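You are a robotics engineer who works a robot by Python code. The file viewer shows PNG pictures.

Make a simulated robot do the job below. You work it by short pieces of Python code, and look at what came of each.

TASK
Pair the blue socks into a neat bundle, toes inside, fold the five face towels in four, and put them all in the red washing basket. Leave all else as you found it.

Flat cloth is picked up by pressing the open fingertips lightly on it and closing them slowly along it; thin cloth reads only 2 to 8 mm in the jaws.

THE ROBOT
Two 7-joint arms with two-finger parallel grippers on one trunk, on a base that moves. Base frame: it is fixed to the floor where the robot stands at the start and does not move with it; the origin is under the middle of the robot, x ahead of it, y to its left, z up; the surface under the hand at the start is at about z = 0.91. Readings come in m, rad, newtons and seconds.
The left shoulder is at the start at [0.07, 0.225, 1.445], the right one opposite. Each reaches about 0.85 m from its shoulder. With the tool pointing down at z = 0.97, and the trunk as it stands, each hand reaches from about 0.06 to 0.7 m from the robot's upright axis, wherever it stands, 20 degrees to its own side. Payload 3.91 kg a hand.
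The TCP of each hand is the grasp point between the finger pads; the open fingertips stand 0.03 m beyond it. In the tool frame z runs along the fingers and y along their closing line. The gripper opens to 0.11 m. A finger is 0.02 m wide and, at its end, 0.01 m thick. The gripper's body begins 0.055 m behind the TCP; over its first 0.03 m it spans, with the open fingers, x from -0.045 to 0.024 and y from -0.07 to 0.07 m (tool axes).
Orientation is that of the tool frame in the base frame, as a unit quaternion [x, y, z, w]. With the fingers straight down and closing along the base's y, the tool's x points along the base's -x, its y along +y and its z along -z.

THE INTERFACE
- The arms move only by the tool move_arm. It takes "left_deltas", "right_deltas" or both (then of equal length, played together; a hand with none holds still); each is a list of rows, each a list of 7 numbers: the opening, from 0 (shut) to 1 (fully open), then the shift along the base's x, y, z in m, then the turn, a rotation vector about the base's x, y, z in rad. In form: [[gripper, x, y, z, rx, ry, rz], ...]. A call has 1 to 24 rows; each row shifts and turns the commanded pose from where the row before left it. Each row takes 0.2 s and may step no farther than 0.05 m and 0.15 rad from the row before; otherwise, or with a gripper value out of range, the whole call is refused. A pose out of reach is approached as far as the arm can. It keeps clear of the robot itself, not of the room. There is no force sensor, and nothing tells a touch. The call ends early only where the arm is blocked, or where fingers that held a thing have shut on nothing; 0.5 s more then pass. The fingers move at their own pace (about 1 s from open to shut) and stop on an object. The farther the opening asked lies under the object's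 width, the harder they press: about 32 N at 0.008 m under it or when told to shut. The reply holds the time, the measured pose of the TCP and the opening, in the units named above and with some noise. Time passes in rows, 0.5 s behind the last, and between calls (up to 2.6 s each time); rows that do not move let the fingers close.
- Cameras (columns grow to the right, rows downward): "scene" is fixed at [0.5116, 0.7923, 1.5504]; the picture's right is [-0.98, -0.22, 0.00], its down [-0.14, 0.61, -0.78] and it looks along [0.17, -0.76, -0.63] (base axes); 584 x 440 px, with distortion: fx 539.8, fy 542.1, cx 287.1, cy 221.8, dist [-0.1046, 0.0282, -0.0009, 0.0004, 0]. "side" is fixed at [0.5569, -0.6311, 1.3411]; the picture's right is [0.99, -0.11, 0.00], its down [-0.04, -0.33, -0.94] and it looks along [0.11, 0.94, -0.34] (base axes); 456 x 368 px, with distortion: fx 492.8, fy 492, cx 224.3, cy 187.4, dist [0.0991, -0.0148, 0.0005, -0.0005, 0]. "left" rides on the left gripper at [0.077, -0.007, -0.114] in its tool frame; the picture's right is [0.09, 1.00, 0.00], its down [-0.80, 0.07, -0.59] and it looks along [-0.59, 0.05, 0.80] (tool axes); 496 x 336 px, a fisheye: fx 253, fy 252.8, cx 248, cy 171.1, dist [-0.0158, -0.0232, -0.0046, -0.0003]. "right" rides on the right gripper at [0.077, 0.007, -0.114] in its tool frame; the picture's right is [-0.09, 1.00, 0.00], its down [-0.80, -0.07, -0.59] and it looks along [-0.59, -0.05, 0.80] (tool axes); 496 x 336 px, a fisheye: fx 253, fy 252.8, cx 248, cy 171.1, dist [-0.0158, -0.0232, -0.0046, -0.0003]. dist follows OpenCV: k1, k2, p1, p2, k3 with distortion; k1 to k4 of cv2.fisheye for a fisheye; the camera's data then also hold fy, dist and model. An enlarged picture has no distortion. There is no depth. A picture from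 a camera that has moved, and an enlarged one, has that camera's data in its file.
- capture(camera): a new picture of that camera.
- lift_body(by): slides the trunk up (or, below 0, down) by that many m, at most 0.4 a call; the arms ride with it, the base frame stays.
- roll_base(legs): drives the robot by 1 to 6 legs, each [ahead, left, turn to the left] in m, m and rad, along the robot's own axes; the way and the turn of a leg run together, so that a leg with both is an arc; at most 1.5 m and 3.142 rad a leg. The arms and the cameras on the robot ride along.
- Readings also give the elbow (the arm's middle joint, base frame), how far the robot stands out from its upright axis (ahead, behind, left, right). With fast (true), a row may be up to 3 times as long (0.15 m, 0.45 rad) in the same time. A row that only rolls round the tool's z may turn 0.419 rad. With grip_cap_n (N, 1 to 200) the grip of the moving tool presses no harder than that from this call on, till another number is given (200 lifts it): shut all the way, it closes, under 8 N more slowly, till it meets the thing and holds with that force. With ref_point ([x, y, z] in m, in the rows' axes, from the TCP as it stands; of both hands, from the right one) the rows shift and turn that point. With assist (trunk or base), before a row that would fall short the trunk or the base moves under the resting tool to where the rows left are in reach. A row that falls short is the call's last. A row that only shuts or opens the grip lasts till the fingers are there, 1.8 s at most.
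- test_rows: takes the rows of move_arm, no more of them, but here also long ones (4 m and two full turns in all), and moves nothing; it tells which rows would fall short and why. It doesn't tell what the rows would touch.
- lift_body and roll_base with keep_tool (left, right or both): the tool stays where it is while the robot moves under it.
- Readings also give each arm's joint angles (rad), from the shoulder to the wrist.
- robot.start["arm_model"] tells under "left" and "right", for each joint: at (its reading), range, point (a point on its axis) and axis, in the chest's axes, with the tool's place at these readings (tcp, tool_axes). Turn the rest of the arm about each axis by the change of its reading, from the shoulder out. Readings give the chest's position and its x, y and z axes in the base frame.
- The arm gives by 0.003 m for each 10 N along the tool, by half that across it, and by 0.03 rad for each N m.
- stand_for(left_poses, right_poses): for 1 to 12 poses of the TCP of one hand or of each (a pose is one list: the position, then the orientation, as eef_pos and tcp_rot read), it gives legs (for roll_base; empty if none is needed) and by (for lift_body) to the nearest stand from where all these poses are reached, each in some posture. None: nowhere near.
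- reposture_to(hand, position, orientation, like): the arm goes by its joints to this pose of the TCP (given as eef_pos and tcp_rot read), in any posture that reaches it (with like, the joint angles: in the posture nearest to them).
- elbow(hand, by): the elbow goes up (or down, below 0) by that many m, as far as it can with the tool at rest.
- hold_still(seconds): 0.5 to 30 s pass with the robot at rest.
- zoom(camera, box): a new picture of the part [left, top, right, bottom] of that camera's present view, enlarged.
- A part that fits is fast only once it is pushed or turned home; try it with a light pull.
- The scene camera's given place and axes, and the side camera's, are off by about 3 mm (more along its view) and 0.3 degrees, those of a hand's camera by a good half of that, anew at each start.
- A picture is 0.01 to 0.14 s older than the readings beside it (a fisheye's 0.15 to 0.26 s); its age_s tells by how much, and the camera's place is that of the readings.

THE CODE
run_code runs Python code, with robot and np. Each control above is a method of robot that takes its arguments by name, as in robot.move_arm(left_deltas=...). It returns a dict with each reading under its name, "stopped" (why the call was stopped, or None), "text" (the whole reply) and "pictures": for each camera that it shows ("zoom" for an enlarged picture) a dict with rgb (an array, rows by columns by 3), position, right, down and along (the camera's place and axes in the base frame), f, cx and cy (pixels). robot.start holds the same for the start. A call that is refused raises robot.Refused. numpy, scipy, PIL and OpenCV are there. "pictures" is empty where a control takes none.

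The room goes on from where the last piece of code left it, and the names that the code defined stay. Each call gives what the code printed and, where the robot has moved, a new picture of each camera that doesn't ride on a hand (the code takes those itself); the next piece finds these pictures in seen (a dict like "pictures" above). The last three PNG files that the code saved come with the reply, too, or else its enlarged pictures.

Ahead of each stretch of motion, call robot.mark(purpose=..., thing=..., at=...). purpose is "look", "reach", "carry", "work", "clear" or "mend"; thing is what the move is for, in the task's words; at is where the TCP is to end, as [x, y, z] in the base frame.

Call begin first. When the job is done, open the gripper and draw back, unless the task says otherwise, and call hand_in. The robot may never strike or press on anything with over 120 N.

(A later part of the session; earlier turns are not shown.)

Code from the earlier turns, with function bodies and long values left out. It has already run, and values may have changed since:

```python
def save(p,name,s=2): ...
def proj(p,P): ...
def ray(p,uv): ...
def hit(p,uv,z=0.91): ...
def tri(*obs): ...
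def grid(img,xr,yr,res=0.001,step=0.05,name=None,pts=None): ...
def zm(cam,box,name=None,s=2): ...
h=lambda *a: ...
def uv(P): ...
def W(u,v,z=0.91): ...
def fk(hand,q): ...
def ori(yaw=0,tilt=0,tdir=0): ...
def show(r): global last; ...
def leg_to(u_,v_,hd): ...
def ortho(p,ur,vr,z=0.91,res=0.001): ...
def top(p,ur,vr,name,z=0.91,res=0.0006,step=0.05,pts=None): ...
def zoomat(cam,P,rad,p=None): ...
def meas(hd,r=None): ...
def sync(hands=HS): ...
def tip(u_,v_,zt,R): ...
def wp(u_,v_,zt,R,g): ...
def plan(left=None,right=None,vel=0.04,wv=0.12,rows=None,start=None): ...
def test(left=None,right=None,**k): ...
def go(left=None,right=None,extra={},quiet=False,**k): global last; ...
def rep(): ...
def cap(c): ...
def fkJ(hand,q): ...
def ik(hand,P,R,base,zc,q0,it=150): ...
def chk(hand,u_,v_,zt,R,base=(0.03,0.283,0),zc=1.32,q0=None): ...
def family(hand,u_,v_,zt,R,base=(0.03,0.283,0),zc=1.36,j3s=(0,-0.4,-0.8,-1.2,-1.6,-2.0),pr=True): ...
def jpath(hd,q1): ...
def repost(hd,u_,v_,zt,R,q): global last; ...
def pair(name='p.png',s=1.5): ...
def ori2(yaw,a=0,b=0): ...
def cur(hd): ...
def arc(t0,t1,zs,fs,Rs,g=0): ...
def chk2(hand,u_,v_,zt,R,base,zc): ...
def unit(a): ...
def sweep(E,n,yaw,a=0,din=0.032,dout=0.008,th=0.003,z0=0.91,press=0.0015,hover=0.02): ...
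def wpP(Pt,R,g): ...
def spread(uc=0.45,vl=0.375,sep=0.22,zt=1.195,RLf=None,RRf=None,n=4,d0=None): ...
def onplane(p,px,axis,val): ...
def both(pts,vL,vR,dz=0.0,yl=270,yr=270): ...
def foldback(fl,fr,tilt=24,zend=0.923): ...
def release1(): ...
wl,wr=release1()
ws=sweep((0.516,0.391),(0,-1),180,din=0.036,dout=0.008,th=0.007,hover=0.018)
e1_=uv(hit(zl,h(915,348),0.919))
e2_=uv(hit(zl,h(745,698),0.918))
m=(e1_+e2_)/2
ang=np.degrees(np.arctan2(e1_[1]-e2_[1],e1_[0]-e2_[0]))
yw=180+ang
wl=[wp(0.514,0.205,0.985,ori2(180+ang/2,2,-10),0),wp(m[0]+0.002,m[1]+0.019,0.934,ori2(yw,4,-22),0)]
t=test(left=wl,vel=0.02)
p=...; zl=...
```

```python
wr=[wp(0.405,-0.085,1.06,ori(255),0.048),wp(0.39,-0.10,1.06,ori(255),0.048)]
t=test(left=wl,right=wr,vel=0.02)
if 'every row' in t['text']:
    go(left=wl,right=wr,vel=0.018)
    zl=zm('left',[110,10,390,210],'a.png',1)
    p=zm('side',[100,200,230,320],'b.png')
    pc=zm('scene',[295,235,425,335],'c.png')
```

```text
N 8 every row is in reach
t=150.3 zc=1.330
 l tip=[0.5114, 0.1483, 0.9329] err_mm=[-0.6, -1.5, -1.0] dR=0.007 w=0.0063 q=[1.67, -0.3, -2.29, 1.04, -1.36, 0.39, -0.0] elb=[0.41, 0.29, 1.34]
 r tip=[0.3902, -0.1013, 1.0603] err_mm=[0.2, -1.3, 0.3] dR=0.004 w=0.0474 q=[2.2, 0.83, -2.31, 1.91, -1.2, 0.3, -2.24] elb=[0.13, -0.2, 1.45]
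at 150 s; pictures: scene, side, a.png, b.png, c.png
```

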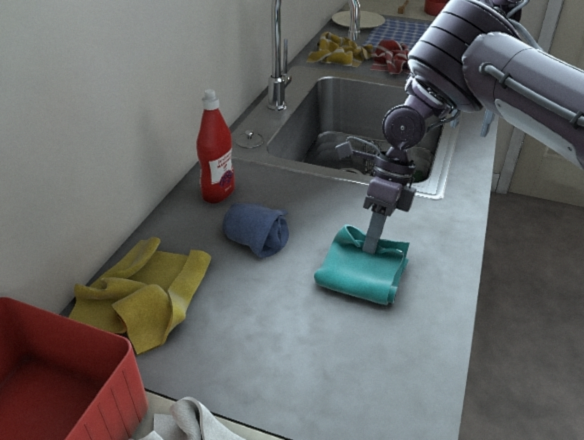

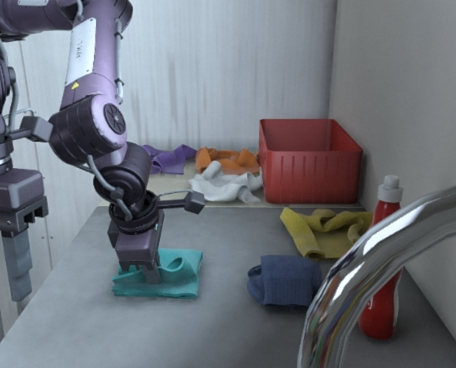

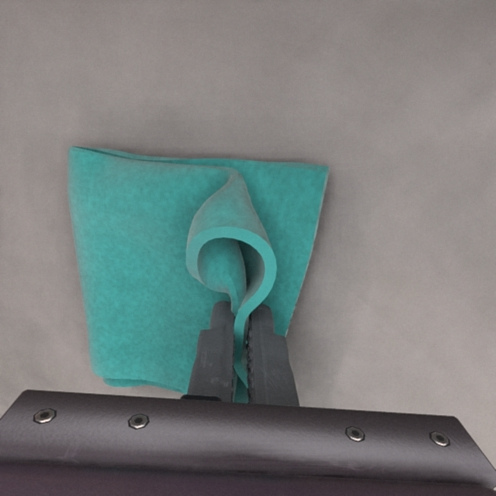

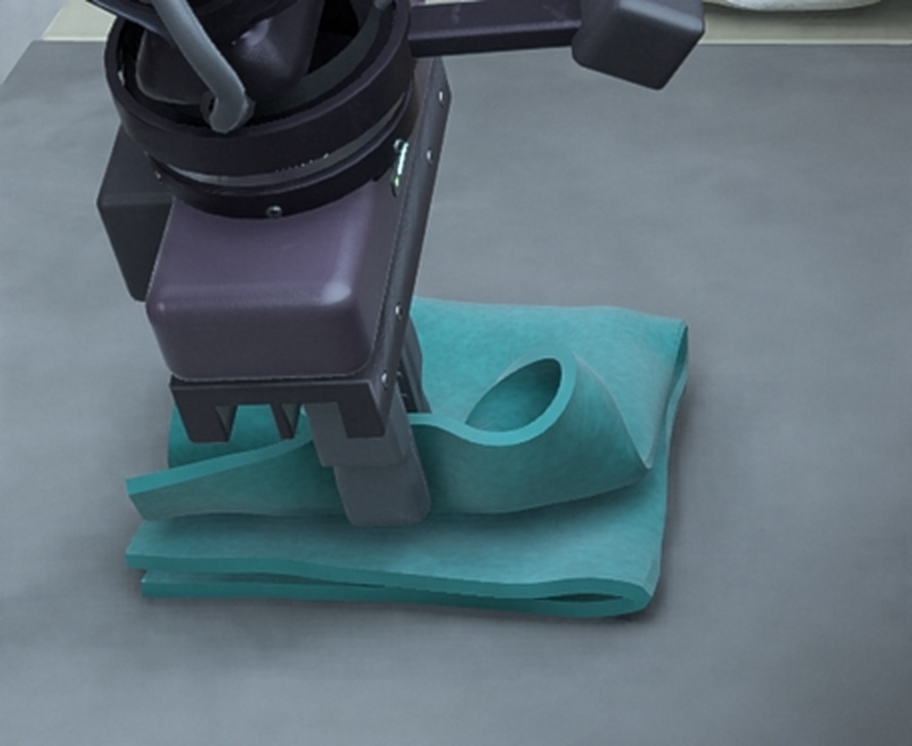

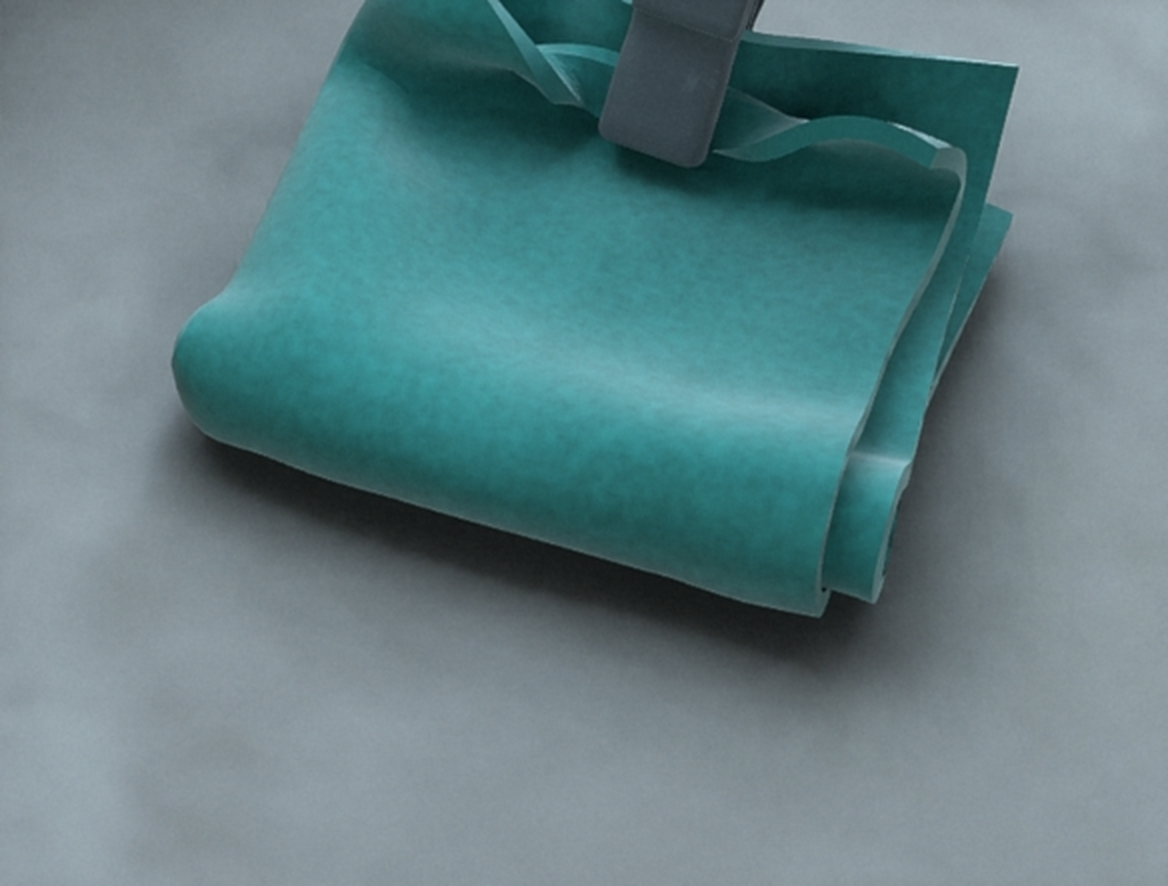

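```python
c=cur('left')
go(left=[wp(c[0],c[1]-0.008,0.943,ori2(yw,4,-20),0.05),wp(c[0],c[1]-0.004,0.975,ori2(yw,10,-12),0.062)],rows=[4,3])
pl=cap('left'); top(pl,(0.42,0.62),(0.08,0.30),'a.png',z=0.925,res=0.0003,step=0.02)
p=zm('side',[100,200,230,320],'b.png')
pc=zm('scene',[295,225,425,325],'c.png')
```

```text
t=152.2 zc=1.330
 l tip=[0.5103, 0.1447, 0.974] err_mm=[-1.5, -1.1, -1.0] dR=0.004 w=0.0621 q=[1.81, -0.08, -2.13, 1.41, -1.27, 0.19, 0.17] elb=[0.44, 0.35, 1.39]
 r tip=[0.3901, -0.1012, 1.0603] err_mm=[0.1, -1.2, 0.3] dR=0.004 w=0.0474 q=[2.2, 0.83, -2.31, 1.91, -1.2, 0.3, -2.25] elb=[0.13, -0.2, 1.45]
at 152 s; pictures: scene, side, a.png, b.png, c.png
```

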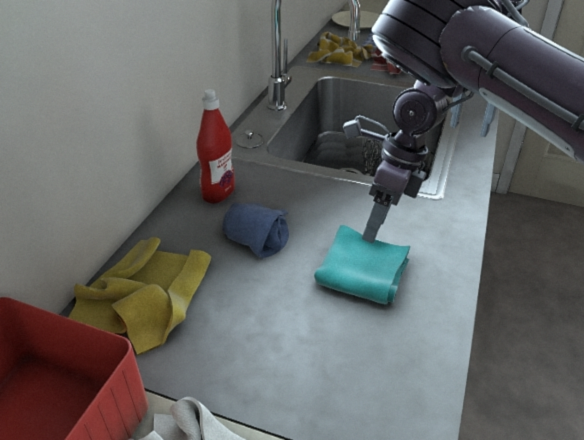

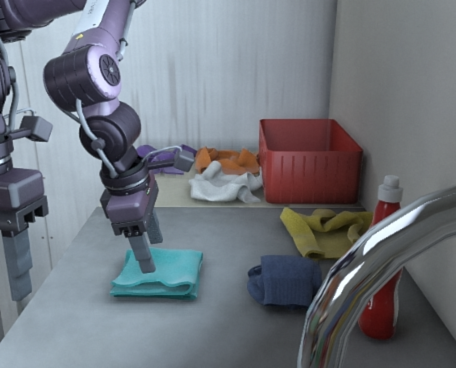

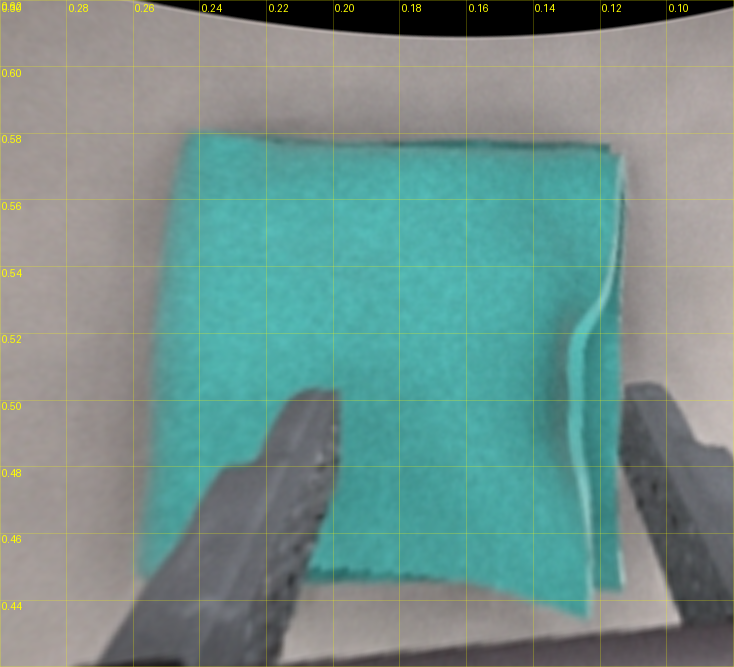

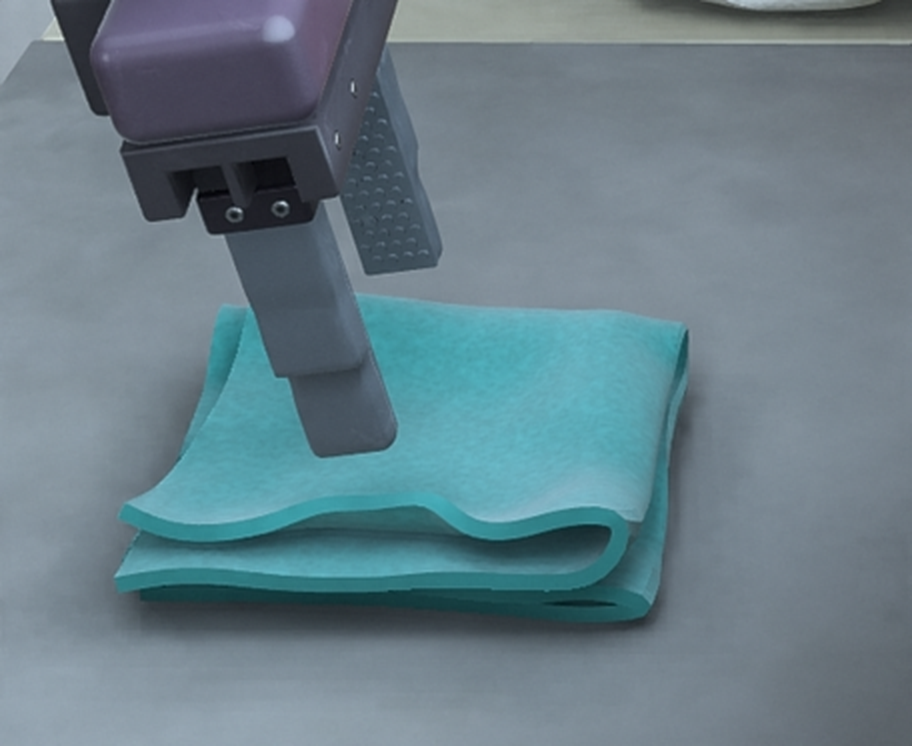

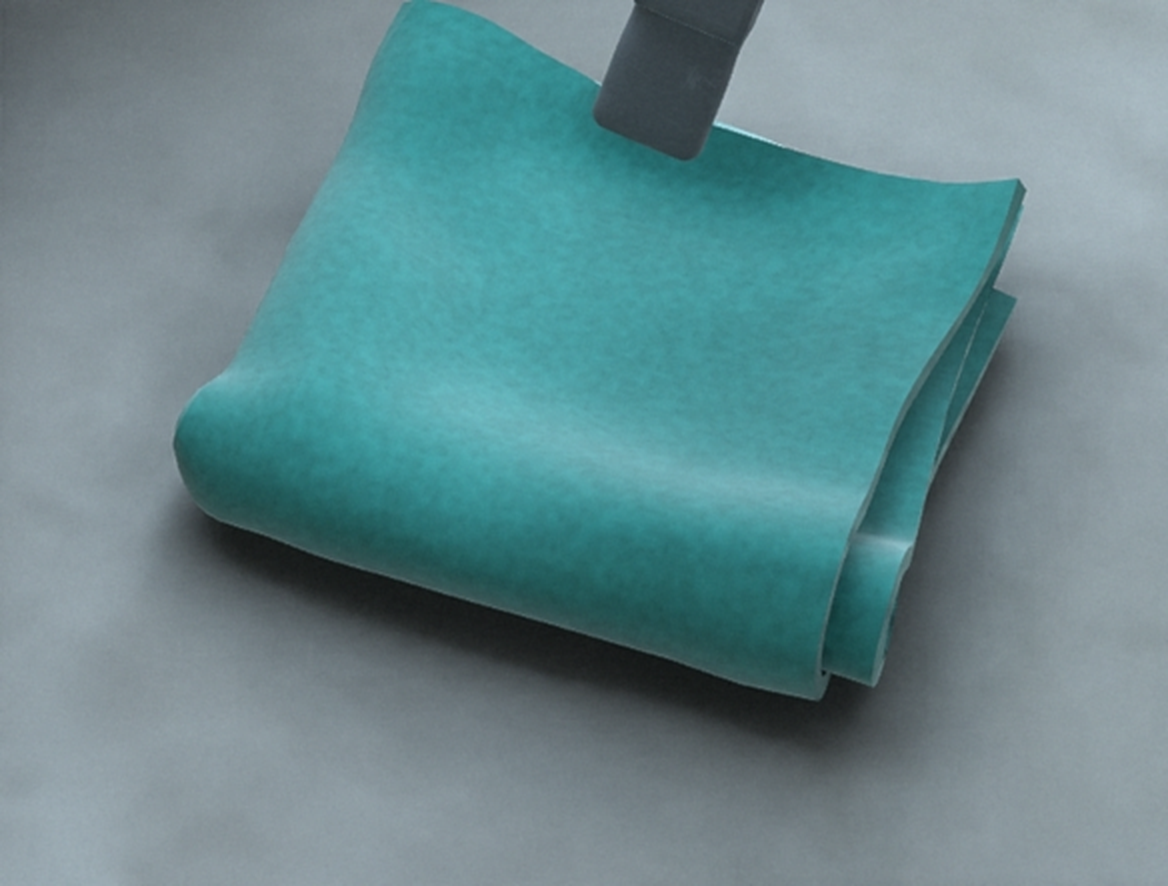

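```python
def sweep(E,n,yaw,a=0,din=0.032,dout=0.008,th=0.003,z0=0.91,press=0.0015,hover=0.02,bmax=10,wend=0.008):
    E=np.asarray(E,float); n=unit(n); y=np.array([-np.sin(np.radians(yaw)),np.cos(np.radians(yaw))]); s=np.sign(y@n)
    out=[]; w0=din+dout; lift=0.007*abs(np.sin(np.radians(a)))
    for w,zadd in ((w0,hover),(w0,0),((w0+wend)/2,0),(0.0,0)):
        we=max(w,wend); b=min(np.degrees(np.arcsin(min(0.5,th/(we+0.01)))),bmax); sb=np.sin(np.radians(b))
        zc_=z0+max((we/2+0.01)*sb,th-we/2*sb)-press+zadd+lift
        c=E+n*(din-we/2)
        out.append(wp(c[0],c[1],zc_,ori2(yaw,a,s*b),w))
    return out
ws=sweep((0.511,0.118),(0.05,1),177,a=18,din=0.058,dout=0.009,th=0.011,hover=0.025,bmax=13,wend=0.018,press=0.002)
t=test(left=ws)
if 'every row' in t['text']:
    robot.mark(purpose='reach',thing='folded teal towel',at=W(0.505,0.16,0.945).tolist())
    go(left=ws+[ws[-1]],rows=[2,2,4,4,1])
    zl=zm('left',[110,10,390,210],'a.png',1)
    p=zm('side',[100,200,230,320],'b.png')
    pc=zm('scene',[295,225,425,325],'c.png')
```

```text
N 3 every row is in reach
t=155.3 zc=1.329
 l tip=[0.5122, 0.1642, 0.9219] err_mm=[-1.3, -2.6, 2.8] dR=0.007 w=0.0132 q=[1.72, -0.11, -2.23, 1.45, -1.22, -0.01, 0.31] elb=[0.44, 0.34, 1.36]
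 r tip=[0.3896, -0.1014, 1.0603] err_mm=[-0.4, -1.5, 0.3] dR=0.005 w=0.0474 q=[2.2, 0.83, -2.31, 1.91, -1.2, 0.3, -2.24] elb=[0.13, -0.2, 1.44]
at 155 s; pictures: scene, side, a.png, b.png, c.png
```

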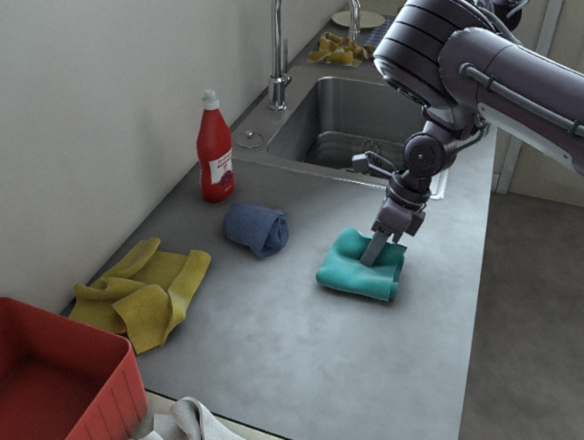

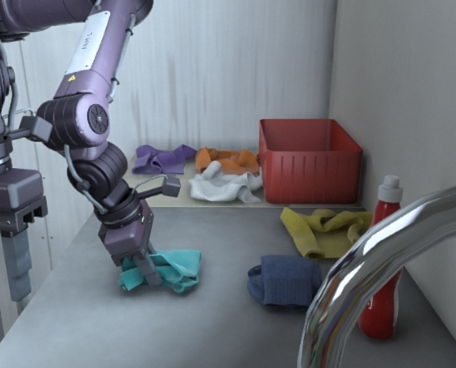

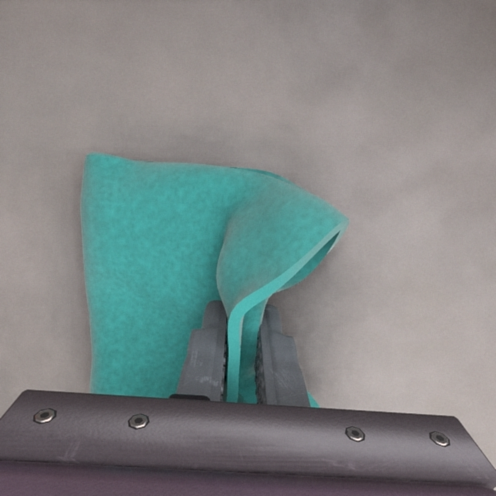

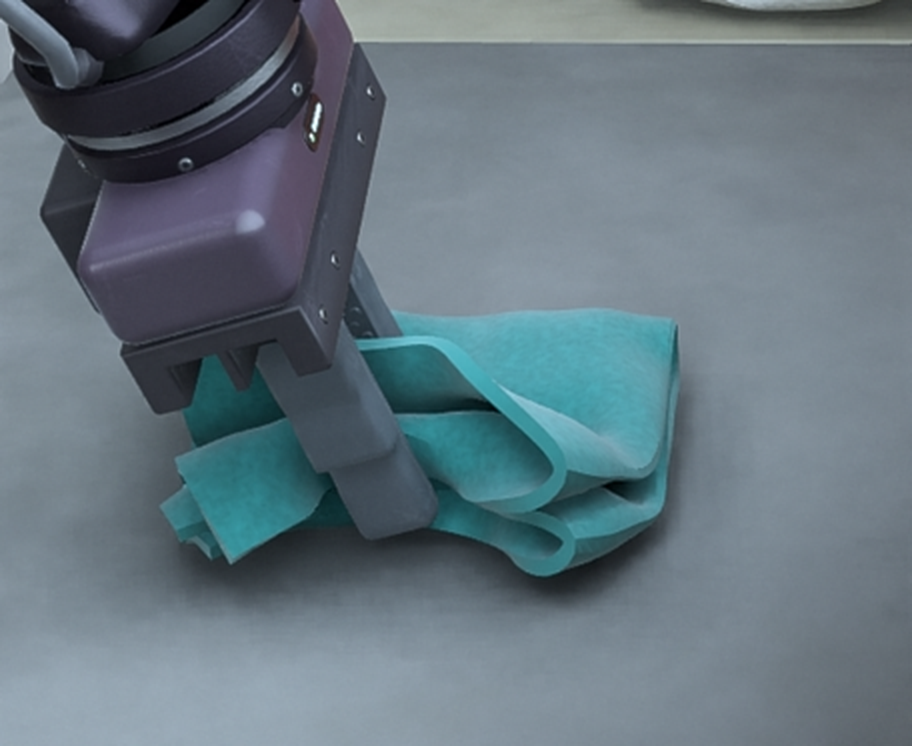

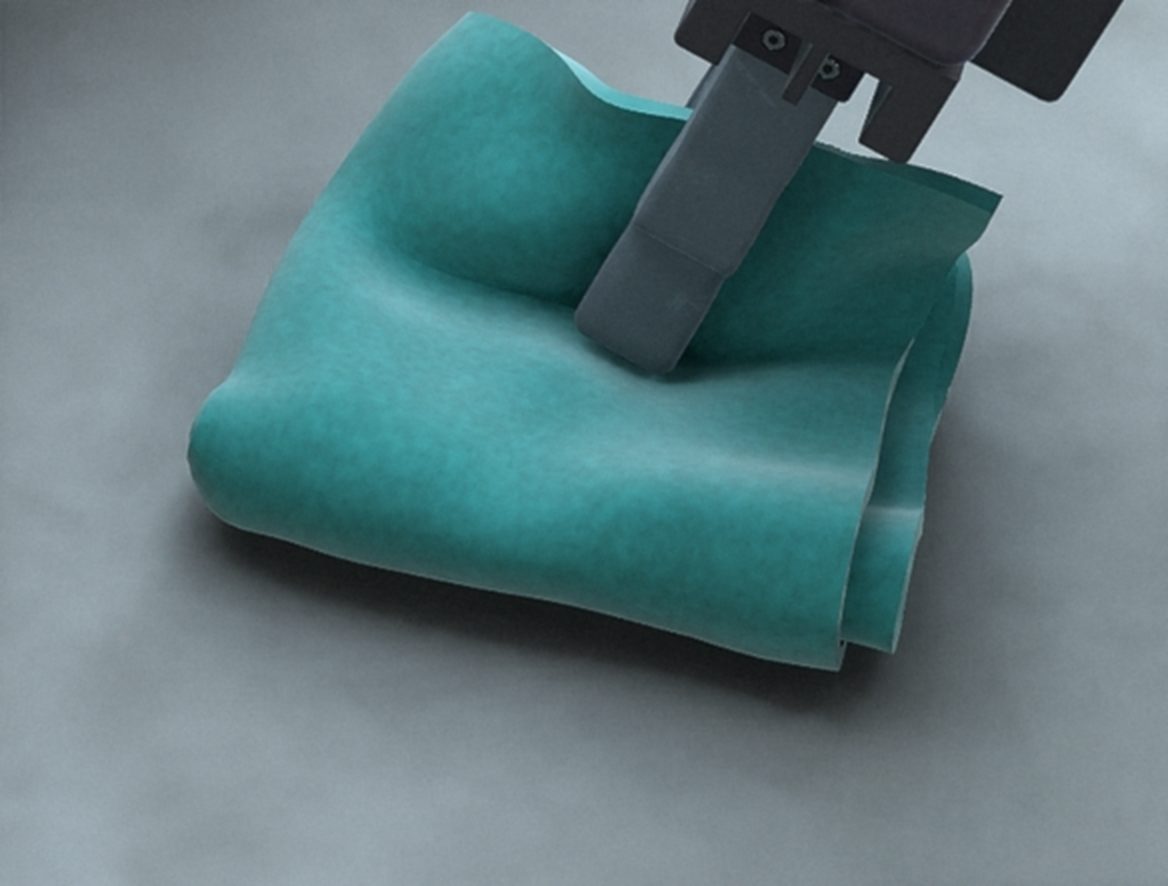

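```python
robot.mark(purpose='carry',thing='folded teal towel to the basket',at=W(0.815,0.72,0.975).tolist())
wl=[wp(0.515,0.18,0.975,ori2(177,18,-13),0),wp(0.56,0.27,1.075,ori2(180,18,-10),0)]
go(left=wl,vel=0.03)
p=zm('side',[110,110,260,270],'b.png')
pc=zm('scene',[230,150,400,310],'c.png')
zl=zm('left',[110,10,390,210],'a.png',1)
```

```text
t=157.2 zc=1.330
 l tip=[0.5588, 0.2704, 1.0745] err_mm=[-1.3, 0.6, -0.5] dR=0.009 w=0.0126 q=[2.15, 0.34, -2.18, 1.89, -1.28, 0.12, 0.22] elb=[0.45, 0.48, 1.48]
 r tip=[0.3903, -0.1006, 1.0606] err_mm=[0.3, -0.6, 0.6] dR=0.004 w=0.0474 q=[2.2, 0.83, -2.31, 1.91, -1.2, 0.3, -2.25] elb=[0.13, -0.2, 1.44]
at 158 s; pictures: scene, side, b.png, c.png, a.png
```

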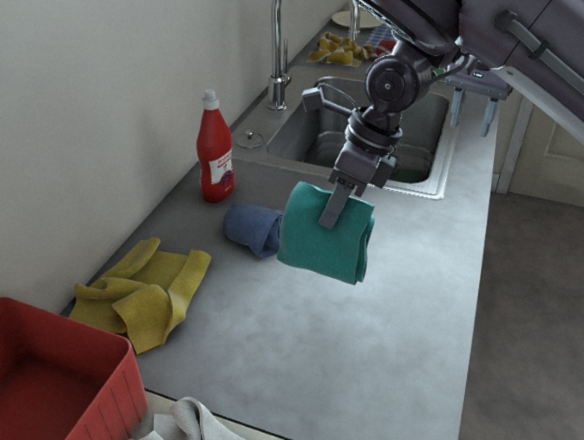

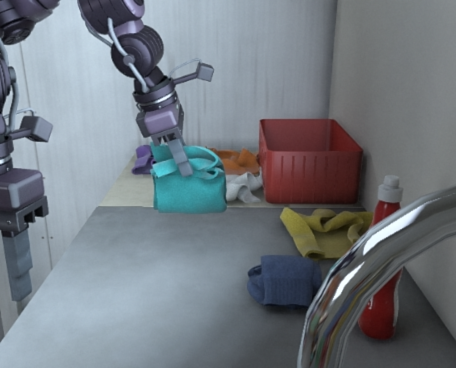

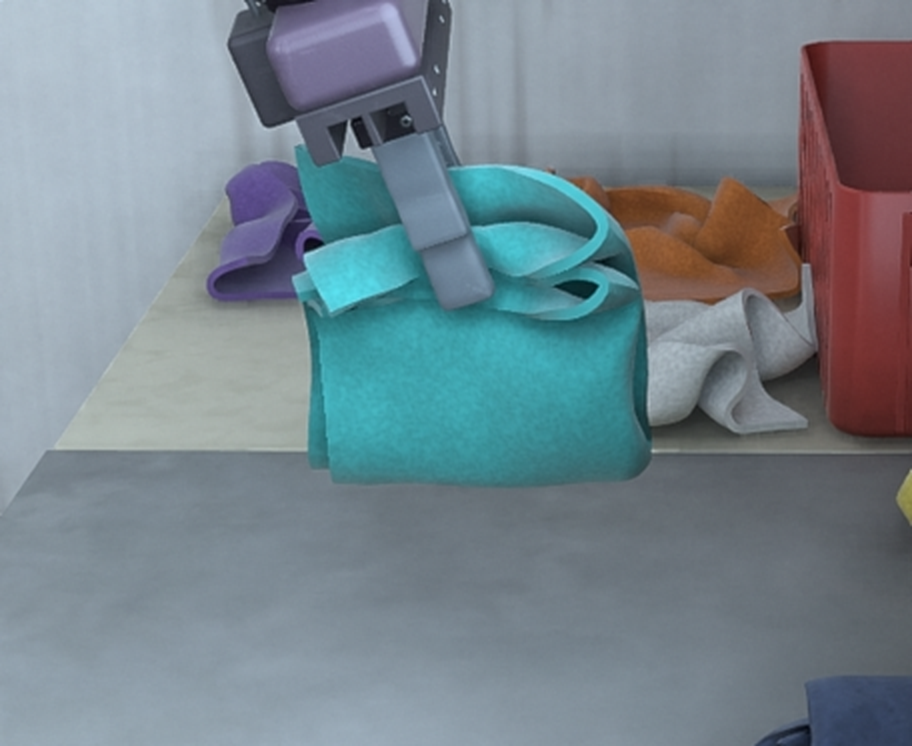

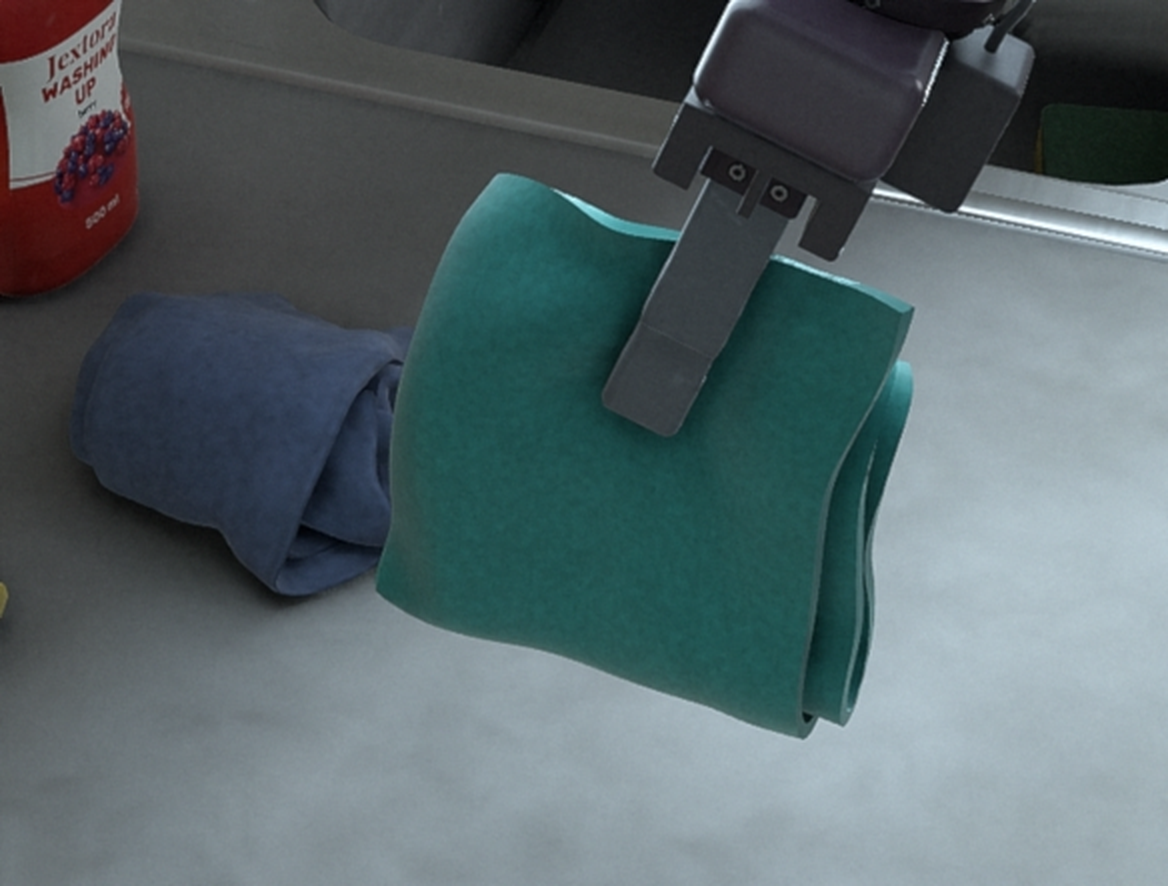

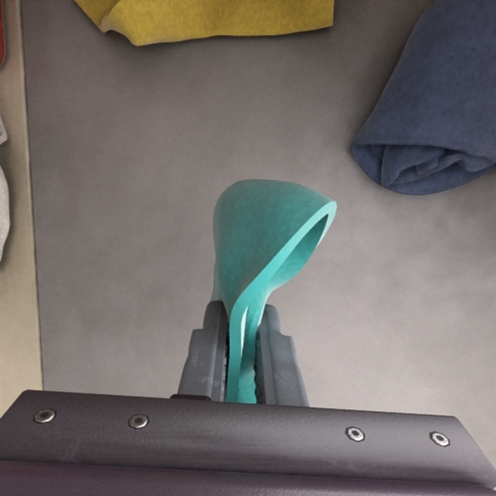

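```python
wl=[wp(0.67,0.45,1.155,ori2(180,18,-5),0),wp(0.80,0.63,1.155,ori2(180,20,0),0),wp(0.822,0.685,1.07,ori2(180,20,3),0)]
wl2=[wp(0.822,0.692,1.0,ori2(180,20,5),0),wp(0.822,0.72,0.972,ori2(180,20,5),0),wp(0.822,0.765,0.945,ori2(180,20,0),0)]
t=test(left=wl+wl2)
if 'every row' in t['text']:
    go(left=wl)
    pl=cap('left'); save(pl,'a.png'); top(pl,(0.68,0.98),(0.48,0.90),'b.png',z=1.042,res=0.0005,step=0.02)
    p=zm('side',[230,60,380,210],'c.png')
```

```text
N 18 every row is in reach
t=161.9 zc=1.330
 l tip=[0.8222, 0.6841, 1.0679] err_mm=[0.0, -0.9, -2.2] dR=0.005 w=0.0123 q=[1.88, 1.0, -2.22, 0.75, -1.03, 0.39, -1.36] elb=[0.43, 0.66, 1.37]
 r tip=[0.3904, -0.0996, 1.0607] err_mm=[0.4, 0.4, 0.7] dR=0.004 w=0.0474 q=[2.2, 0.83, -2.31, 1.91, -1.2, 0.3, -2.25] elb=[0.13, -0.2, 1.45]
at 162 s; pictures: scene, side, a.png, b.png, c.png
```

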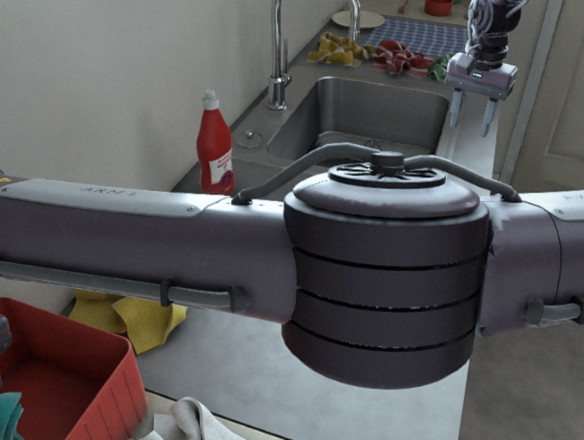

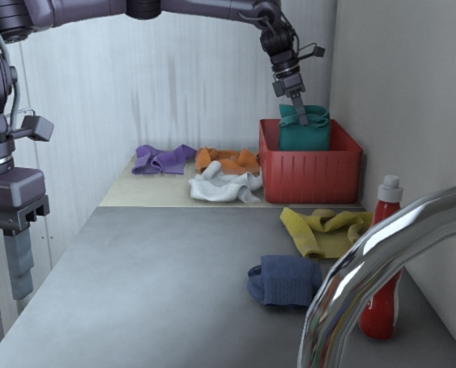

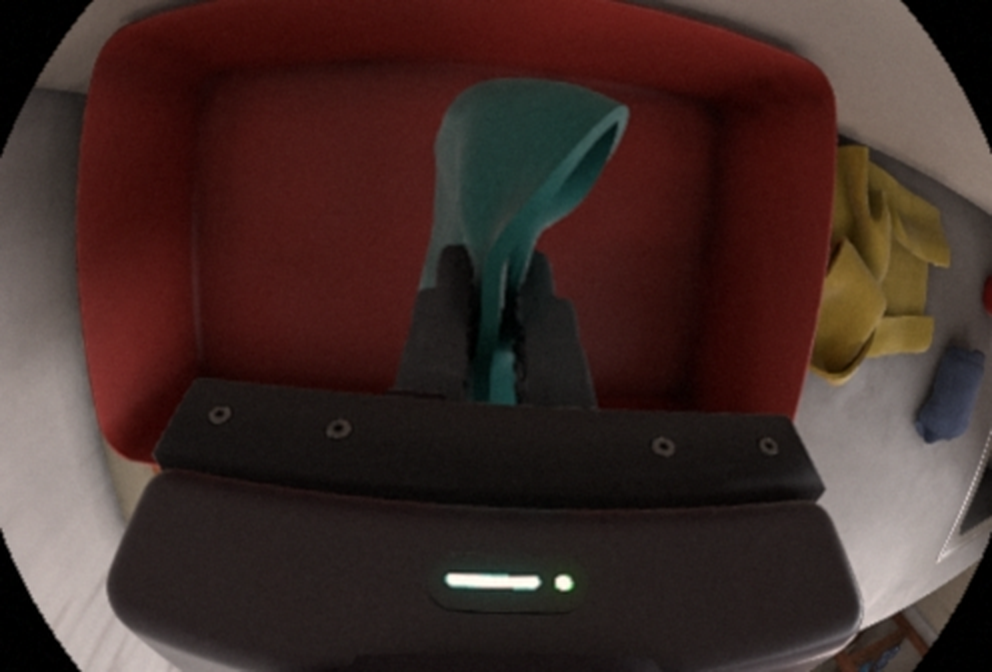

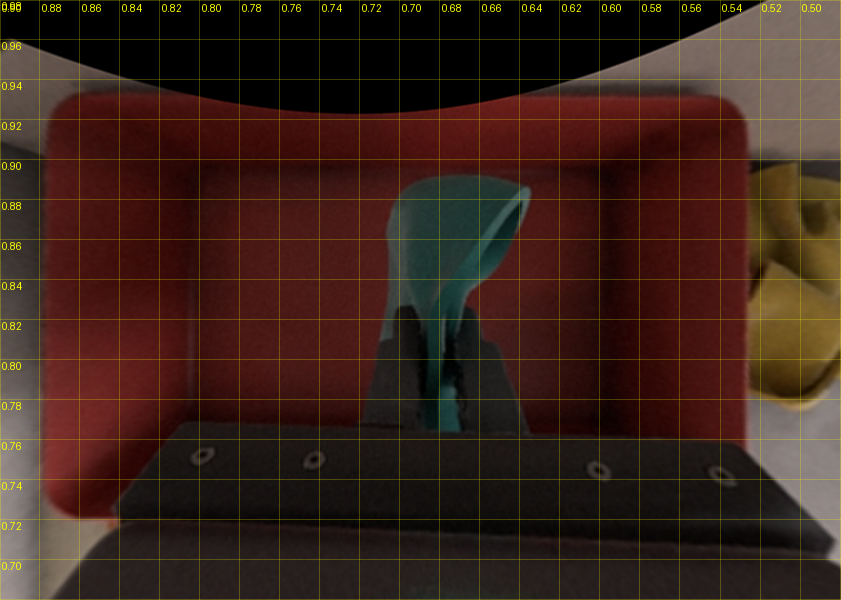

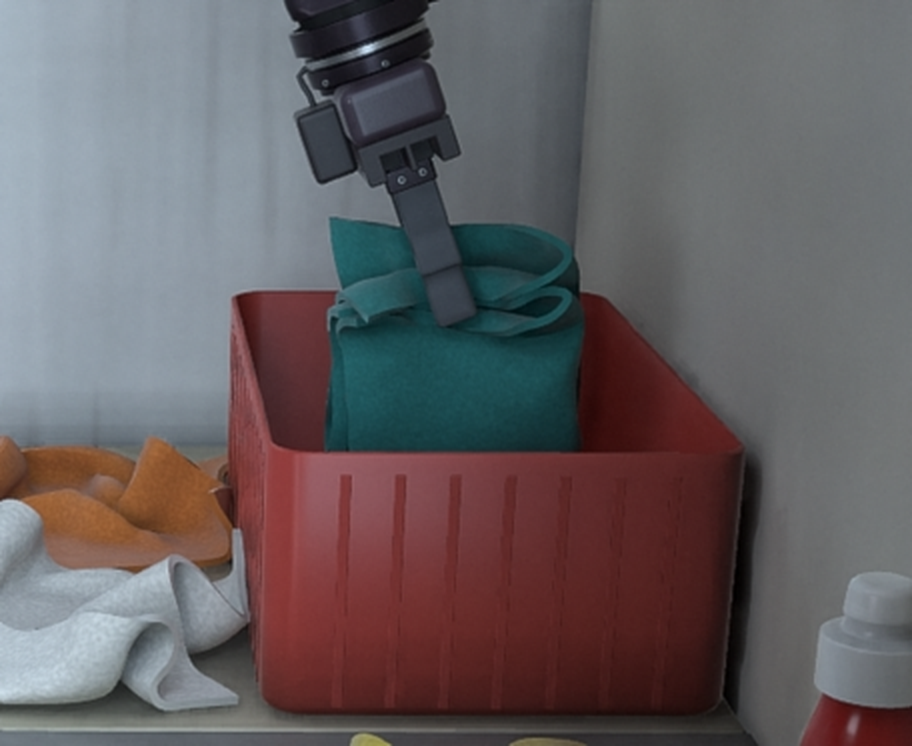

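```python
wl2=[wp(0.823,0.700,1.003,ori2(180,20,5),0),wp(0.823,0.738,0.978,ori2(180,20,5),0),wp(0.823,0.785,0.945,ori2(180,20,2),0)]
t=test(left=wl2)
if 'every row' in t['text']:
    go(left=wl2,vel=0.018)
    pl=cap('left'); save(pl,'a.png')
    p=zm('side',[230,60,380,210],'c.png',1)
```

```text
N 5 left hand would fall short: row 5 (row 5: joint 3 at its end (1 is at the shoulder); short by 0.009 m and 0.0 rad; the last pose is in reach with the trunk moved by -0.05 m; with assist the robot looks for a place from which the rows are in reach)
at 162 s; pictures: scene, side
```

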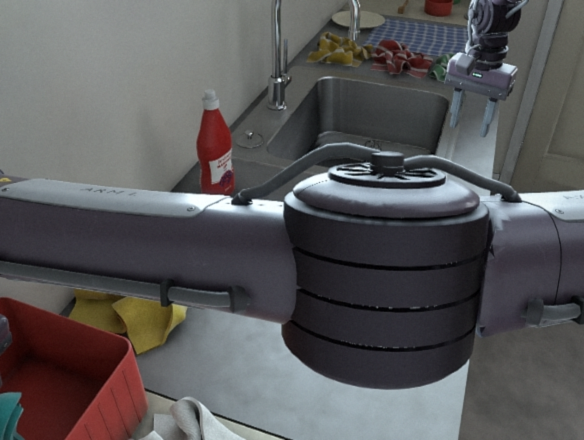

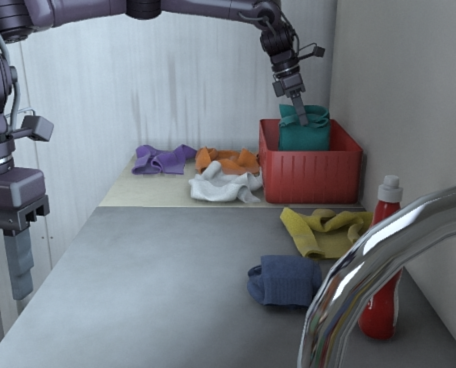

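```python
for aa,bb in ((21,-5),(22,-9),(23,-13)):
    Rl=ori2(180,aa,bb)
    wl2=[wp(0.823,0.700,1.003,ori2(180,20,3),0),wp(0.823,0.738,0.978,ori2(180,20,0),0),wp(0.823,0.785,0.945,Rl,0)]
    wl3=[wp(0.823,0.789,0.950,Rl,0.05),wp(0.815,0.785,1.0,Rl,0.06)]
    t=test(left=wl2+wl3,vel=0.02)
    if 'every row' in t['text']:
        go(left=wl2,vel=0.018)
        pl=cap('left'); save(pl,'a.png')
        p=zm('side',[230,60,380,210],'c.png',1); break
```

```text
N 12 every row is in reach
t=164.6 zc=1.330
 l tip=[0.8247, 0.7842, 0.9424] err_mm=[1.7, -0.5, -2.6] dR=0.010 w=0.0123 q=[1.35, 0.82, -2.39, 0.21, -0.55, 0.71, -1.14] elb=[0.45, 0.61, 1.27]
 r tip=[0.3906, -0.0996, 1.0608] err_mm=[0.6, 0.5, 0.8] dR=0.005 w=0.0474 q=[2.2, 0.83, -2.31, 1.91, -1.2, 0.3, -2.25] elb=[0.13, -0.2, 1.44]
at 165 s; pictures: scene, side, a.png, c.png
```

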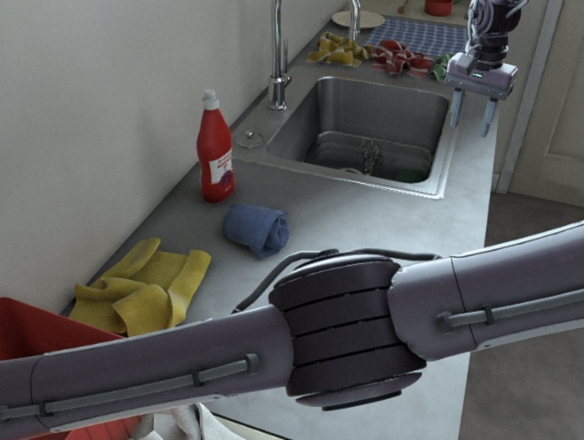

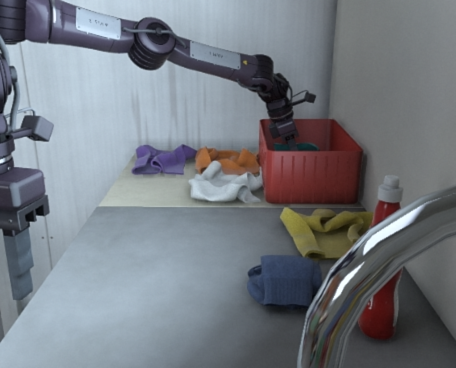

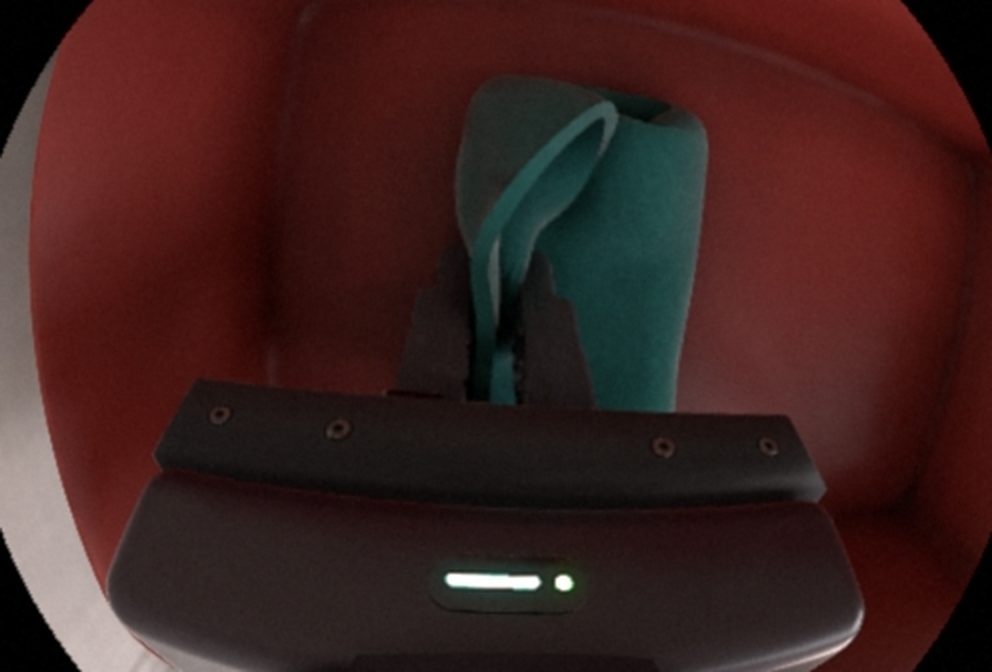

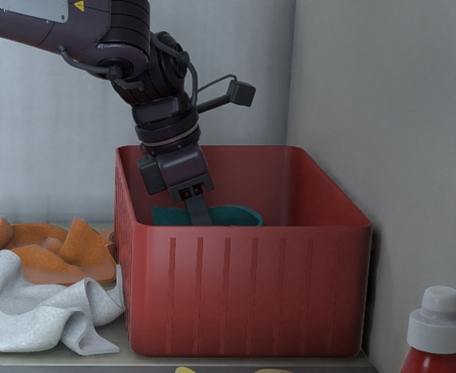

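```python
robot.mark(purpose='clear',thing='folded teal towel',at=W(0.79,0.76,1.09).tolist())
wl3=[wp(0.823,0.789,0.952,Rl,0.07),wp(0.812,0.788,1.0,Rl,0.075),wp(0.795,0.765,1.065,ori2(180,20,-4),0.075)]
t=test(left=wl3,rows=[4,3,3])
if 'every row' in t['text']:
    go(left=wl3,rows=[4,3,3])
    zl=zm('left',[100,0,400,200],'a.png')
```

```text
N 10 every row is in reach
t=167.9 zc=1.329
 l tip=[0.7948, 0.7641, 1.0635] err_mm=[-0.2, -0.8, -1.5] dR=0.002 w=0.0750 q=[1.91, 1.11, -2.22, 0.75, -1.07, 0.28, -1.48] elb=[0.41, 0.68, 1.37]
 r tip=[0.3909, -0.0996, 1.0607] err_mm=[0.9, 0.5, 0.7] dR=0.005 w=0.0474 q=[2.21, 0.83, -2.31, 1.91, -1.2, 0.3, -2.25] elb=[0.13, -0.2, 1.44]
at 168 s; pictures: scene, side, a.png
```

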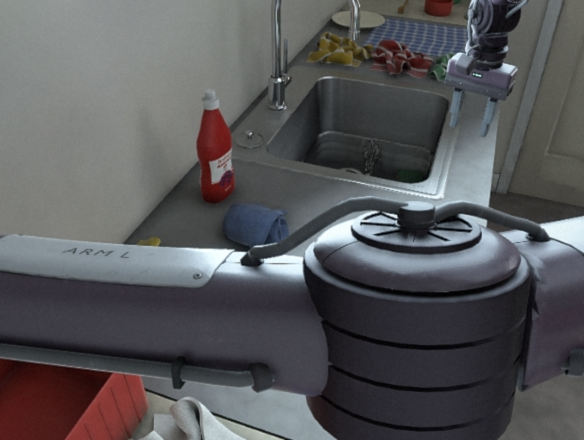

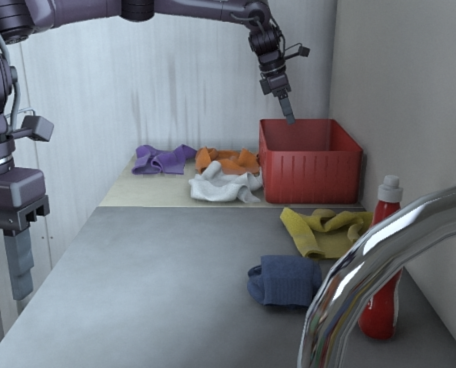

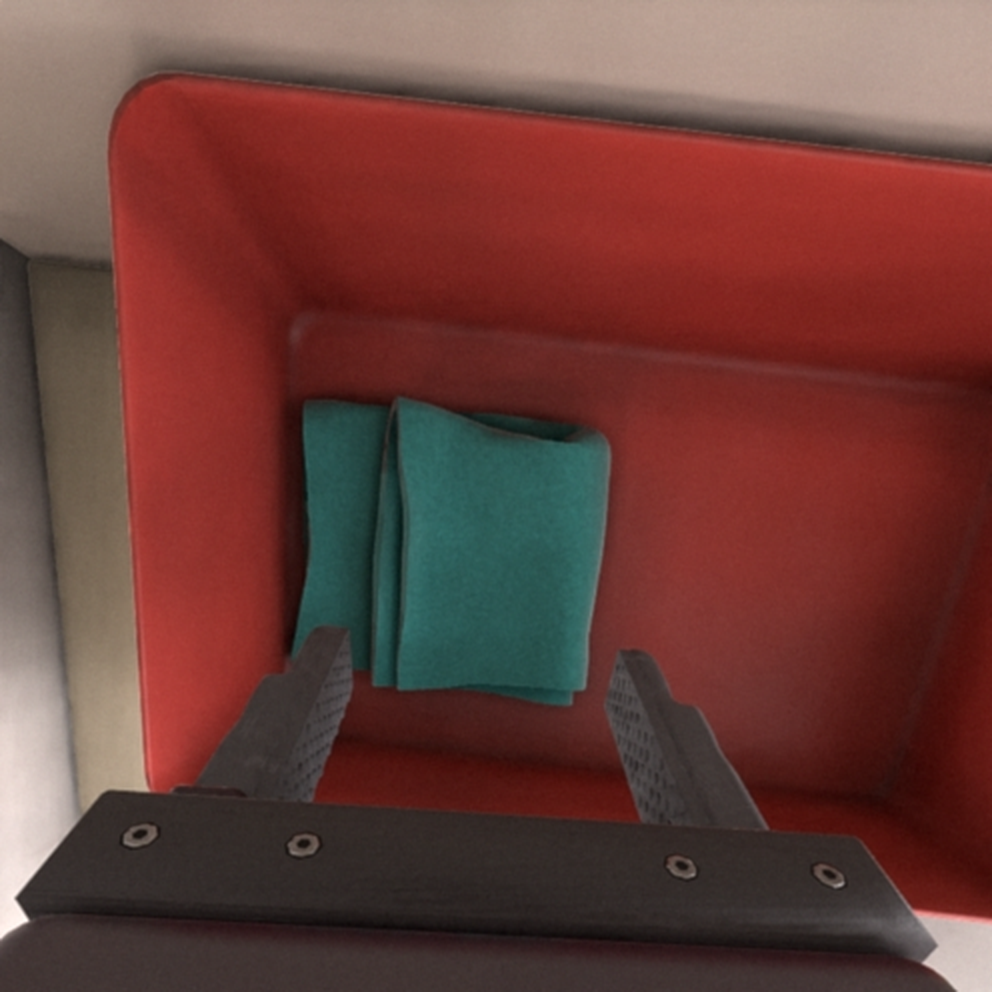

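```python
zl=zm('left',[170,60,310,180],'a.png')
top(zl,(0.73,0.93),(0.67,0.89),'b.png',z=0.928,res=0.0003,step=0.02)
```

```text
at 168 s; pictures: a.png, b.png
```

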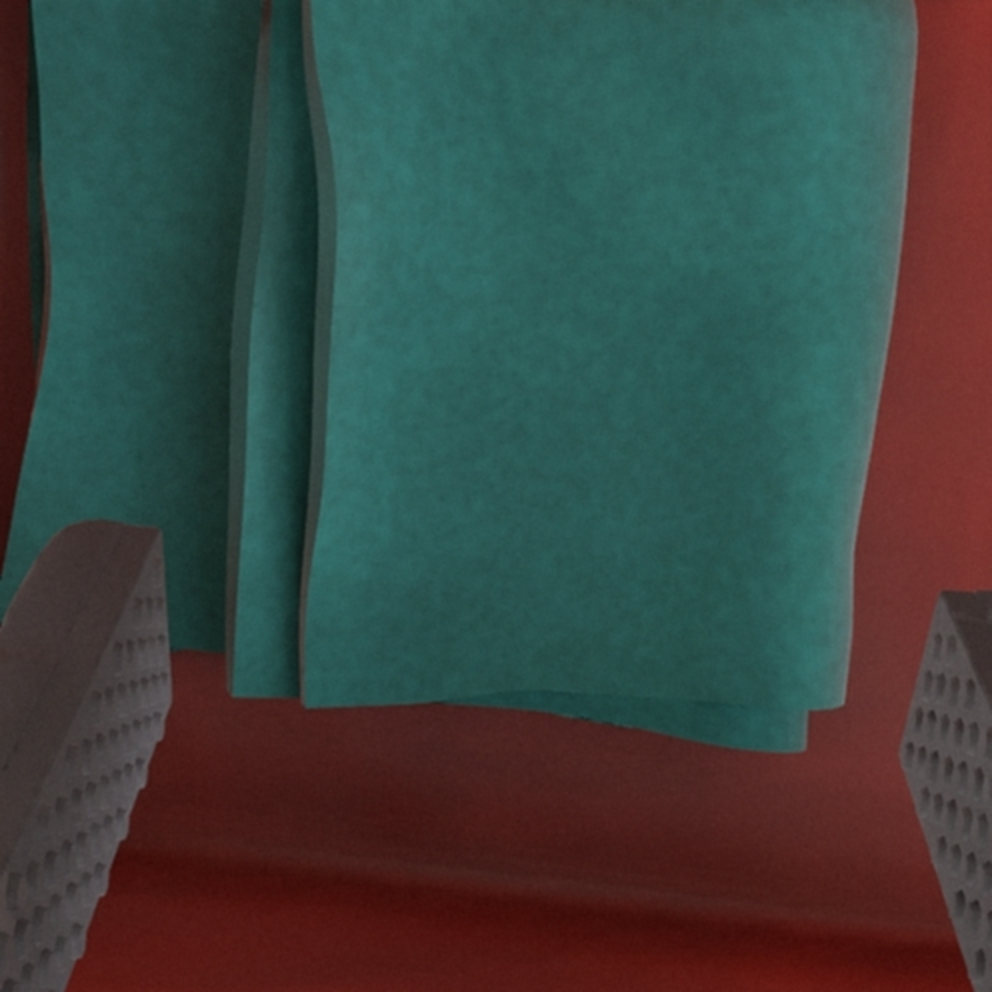

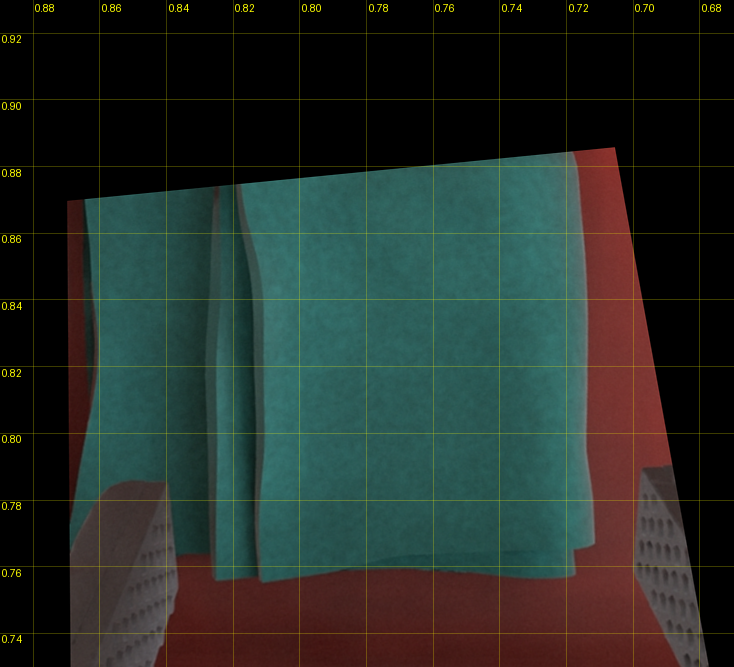

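```python
Rp=ori2(180,20,-8)
wl=[wp(0.815,0.705,1.0,Rp,0.012),wp(0.822,0.698,0.9225,Rp,0.0),wp(0.822,0.716,0.9225,Rp,0),wp(0.822,0.731,0.932,Rp,0),wp(0.822,0.750,0.939,Rp,0)]
t=test(left=wl,rows=[3,3,2,3,3])
if 'every row' in t['text']:
    robot.mark(purpose='mend',thing='teal towel, even its halves',at=W(0.812,0.746,0.967).tolist())
    go(left=wl,rows=[3,3,2,3,3])
    zl=zm('left',[100,20,400,200],'a.png')
    top(zl,(0.73,0.93),(0.67,0.89),'b.png',z=0.928,res=0.0003,step=0.02)
```

```text
N 14 every row is in reach
t=171.8 zc=1.329
 l tip=[0.8216, 0.7487, 0.9373] err_mm=[-0.5, -1.1, -1.7] dR=0.006 w=0.0000 q=[1.45, 0.87, -2.18, 0.46, -0.77, 0.38, -1.29] elb=[0.45, 0.62, 1.29]
 r tip=[0.3907, -0.0994, 1.0607] err_mm=[0.7, 0.7, 0.7] dR=0.005 w=0.0474 q=[2.21, 0.83, -2.31, 1.91, -1.2, 0.3, -2.25] elb=[0.13, -0.2, 1.44]
at 172 s; pictures: scene, side, a.png, b.png
```

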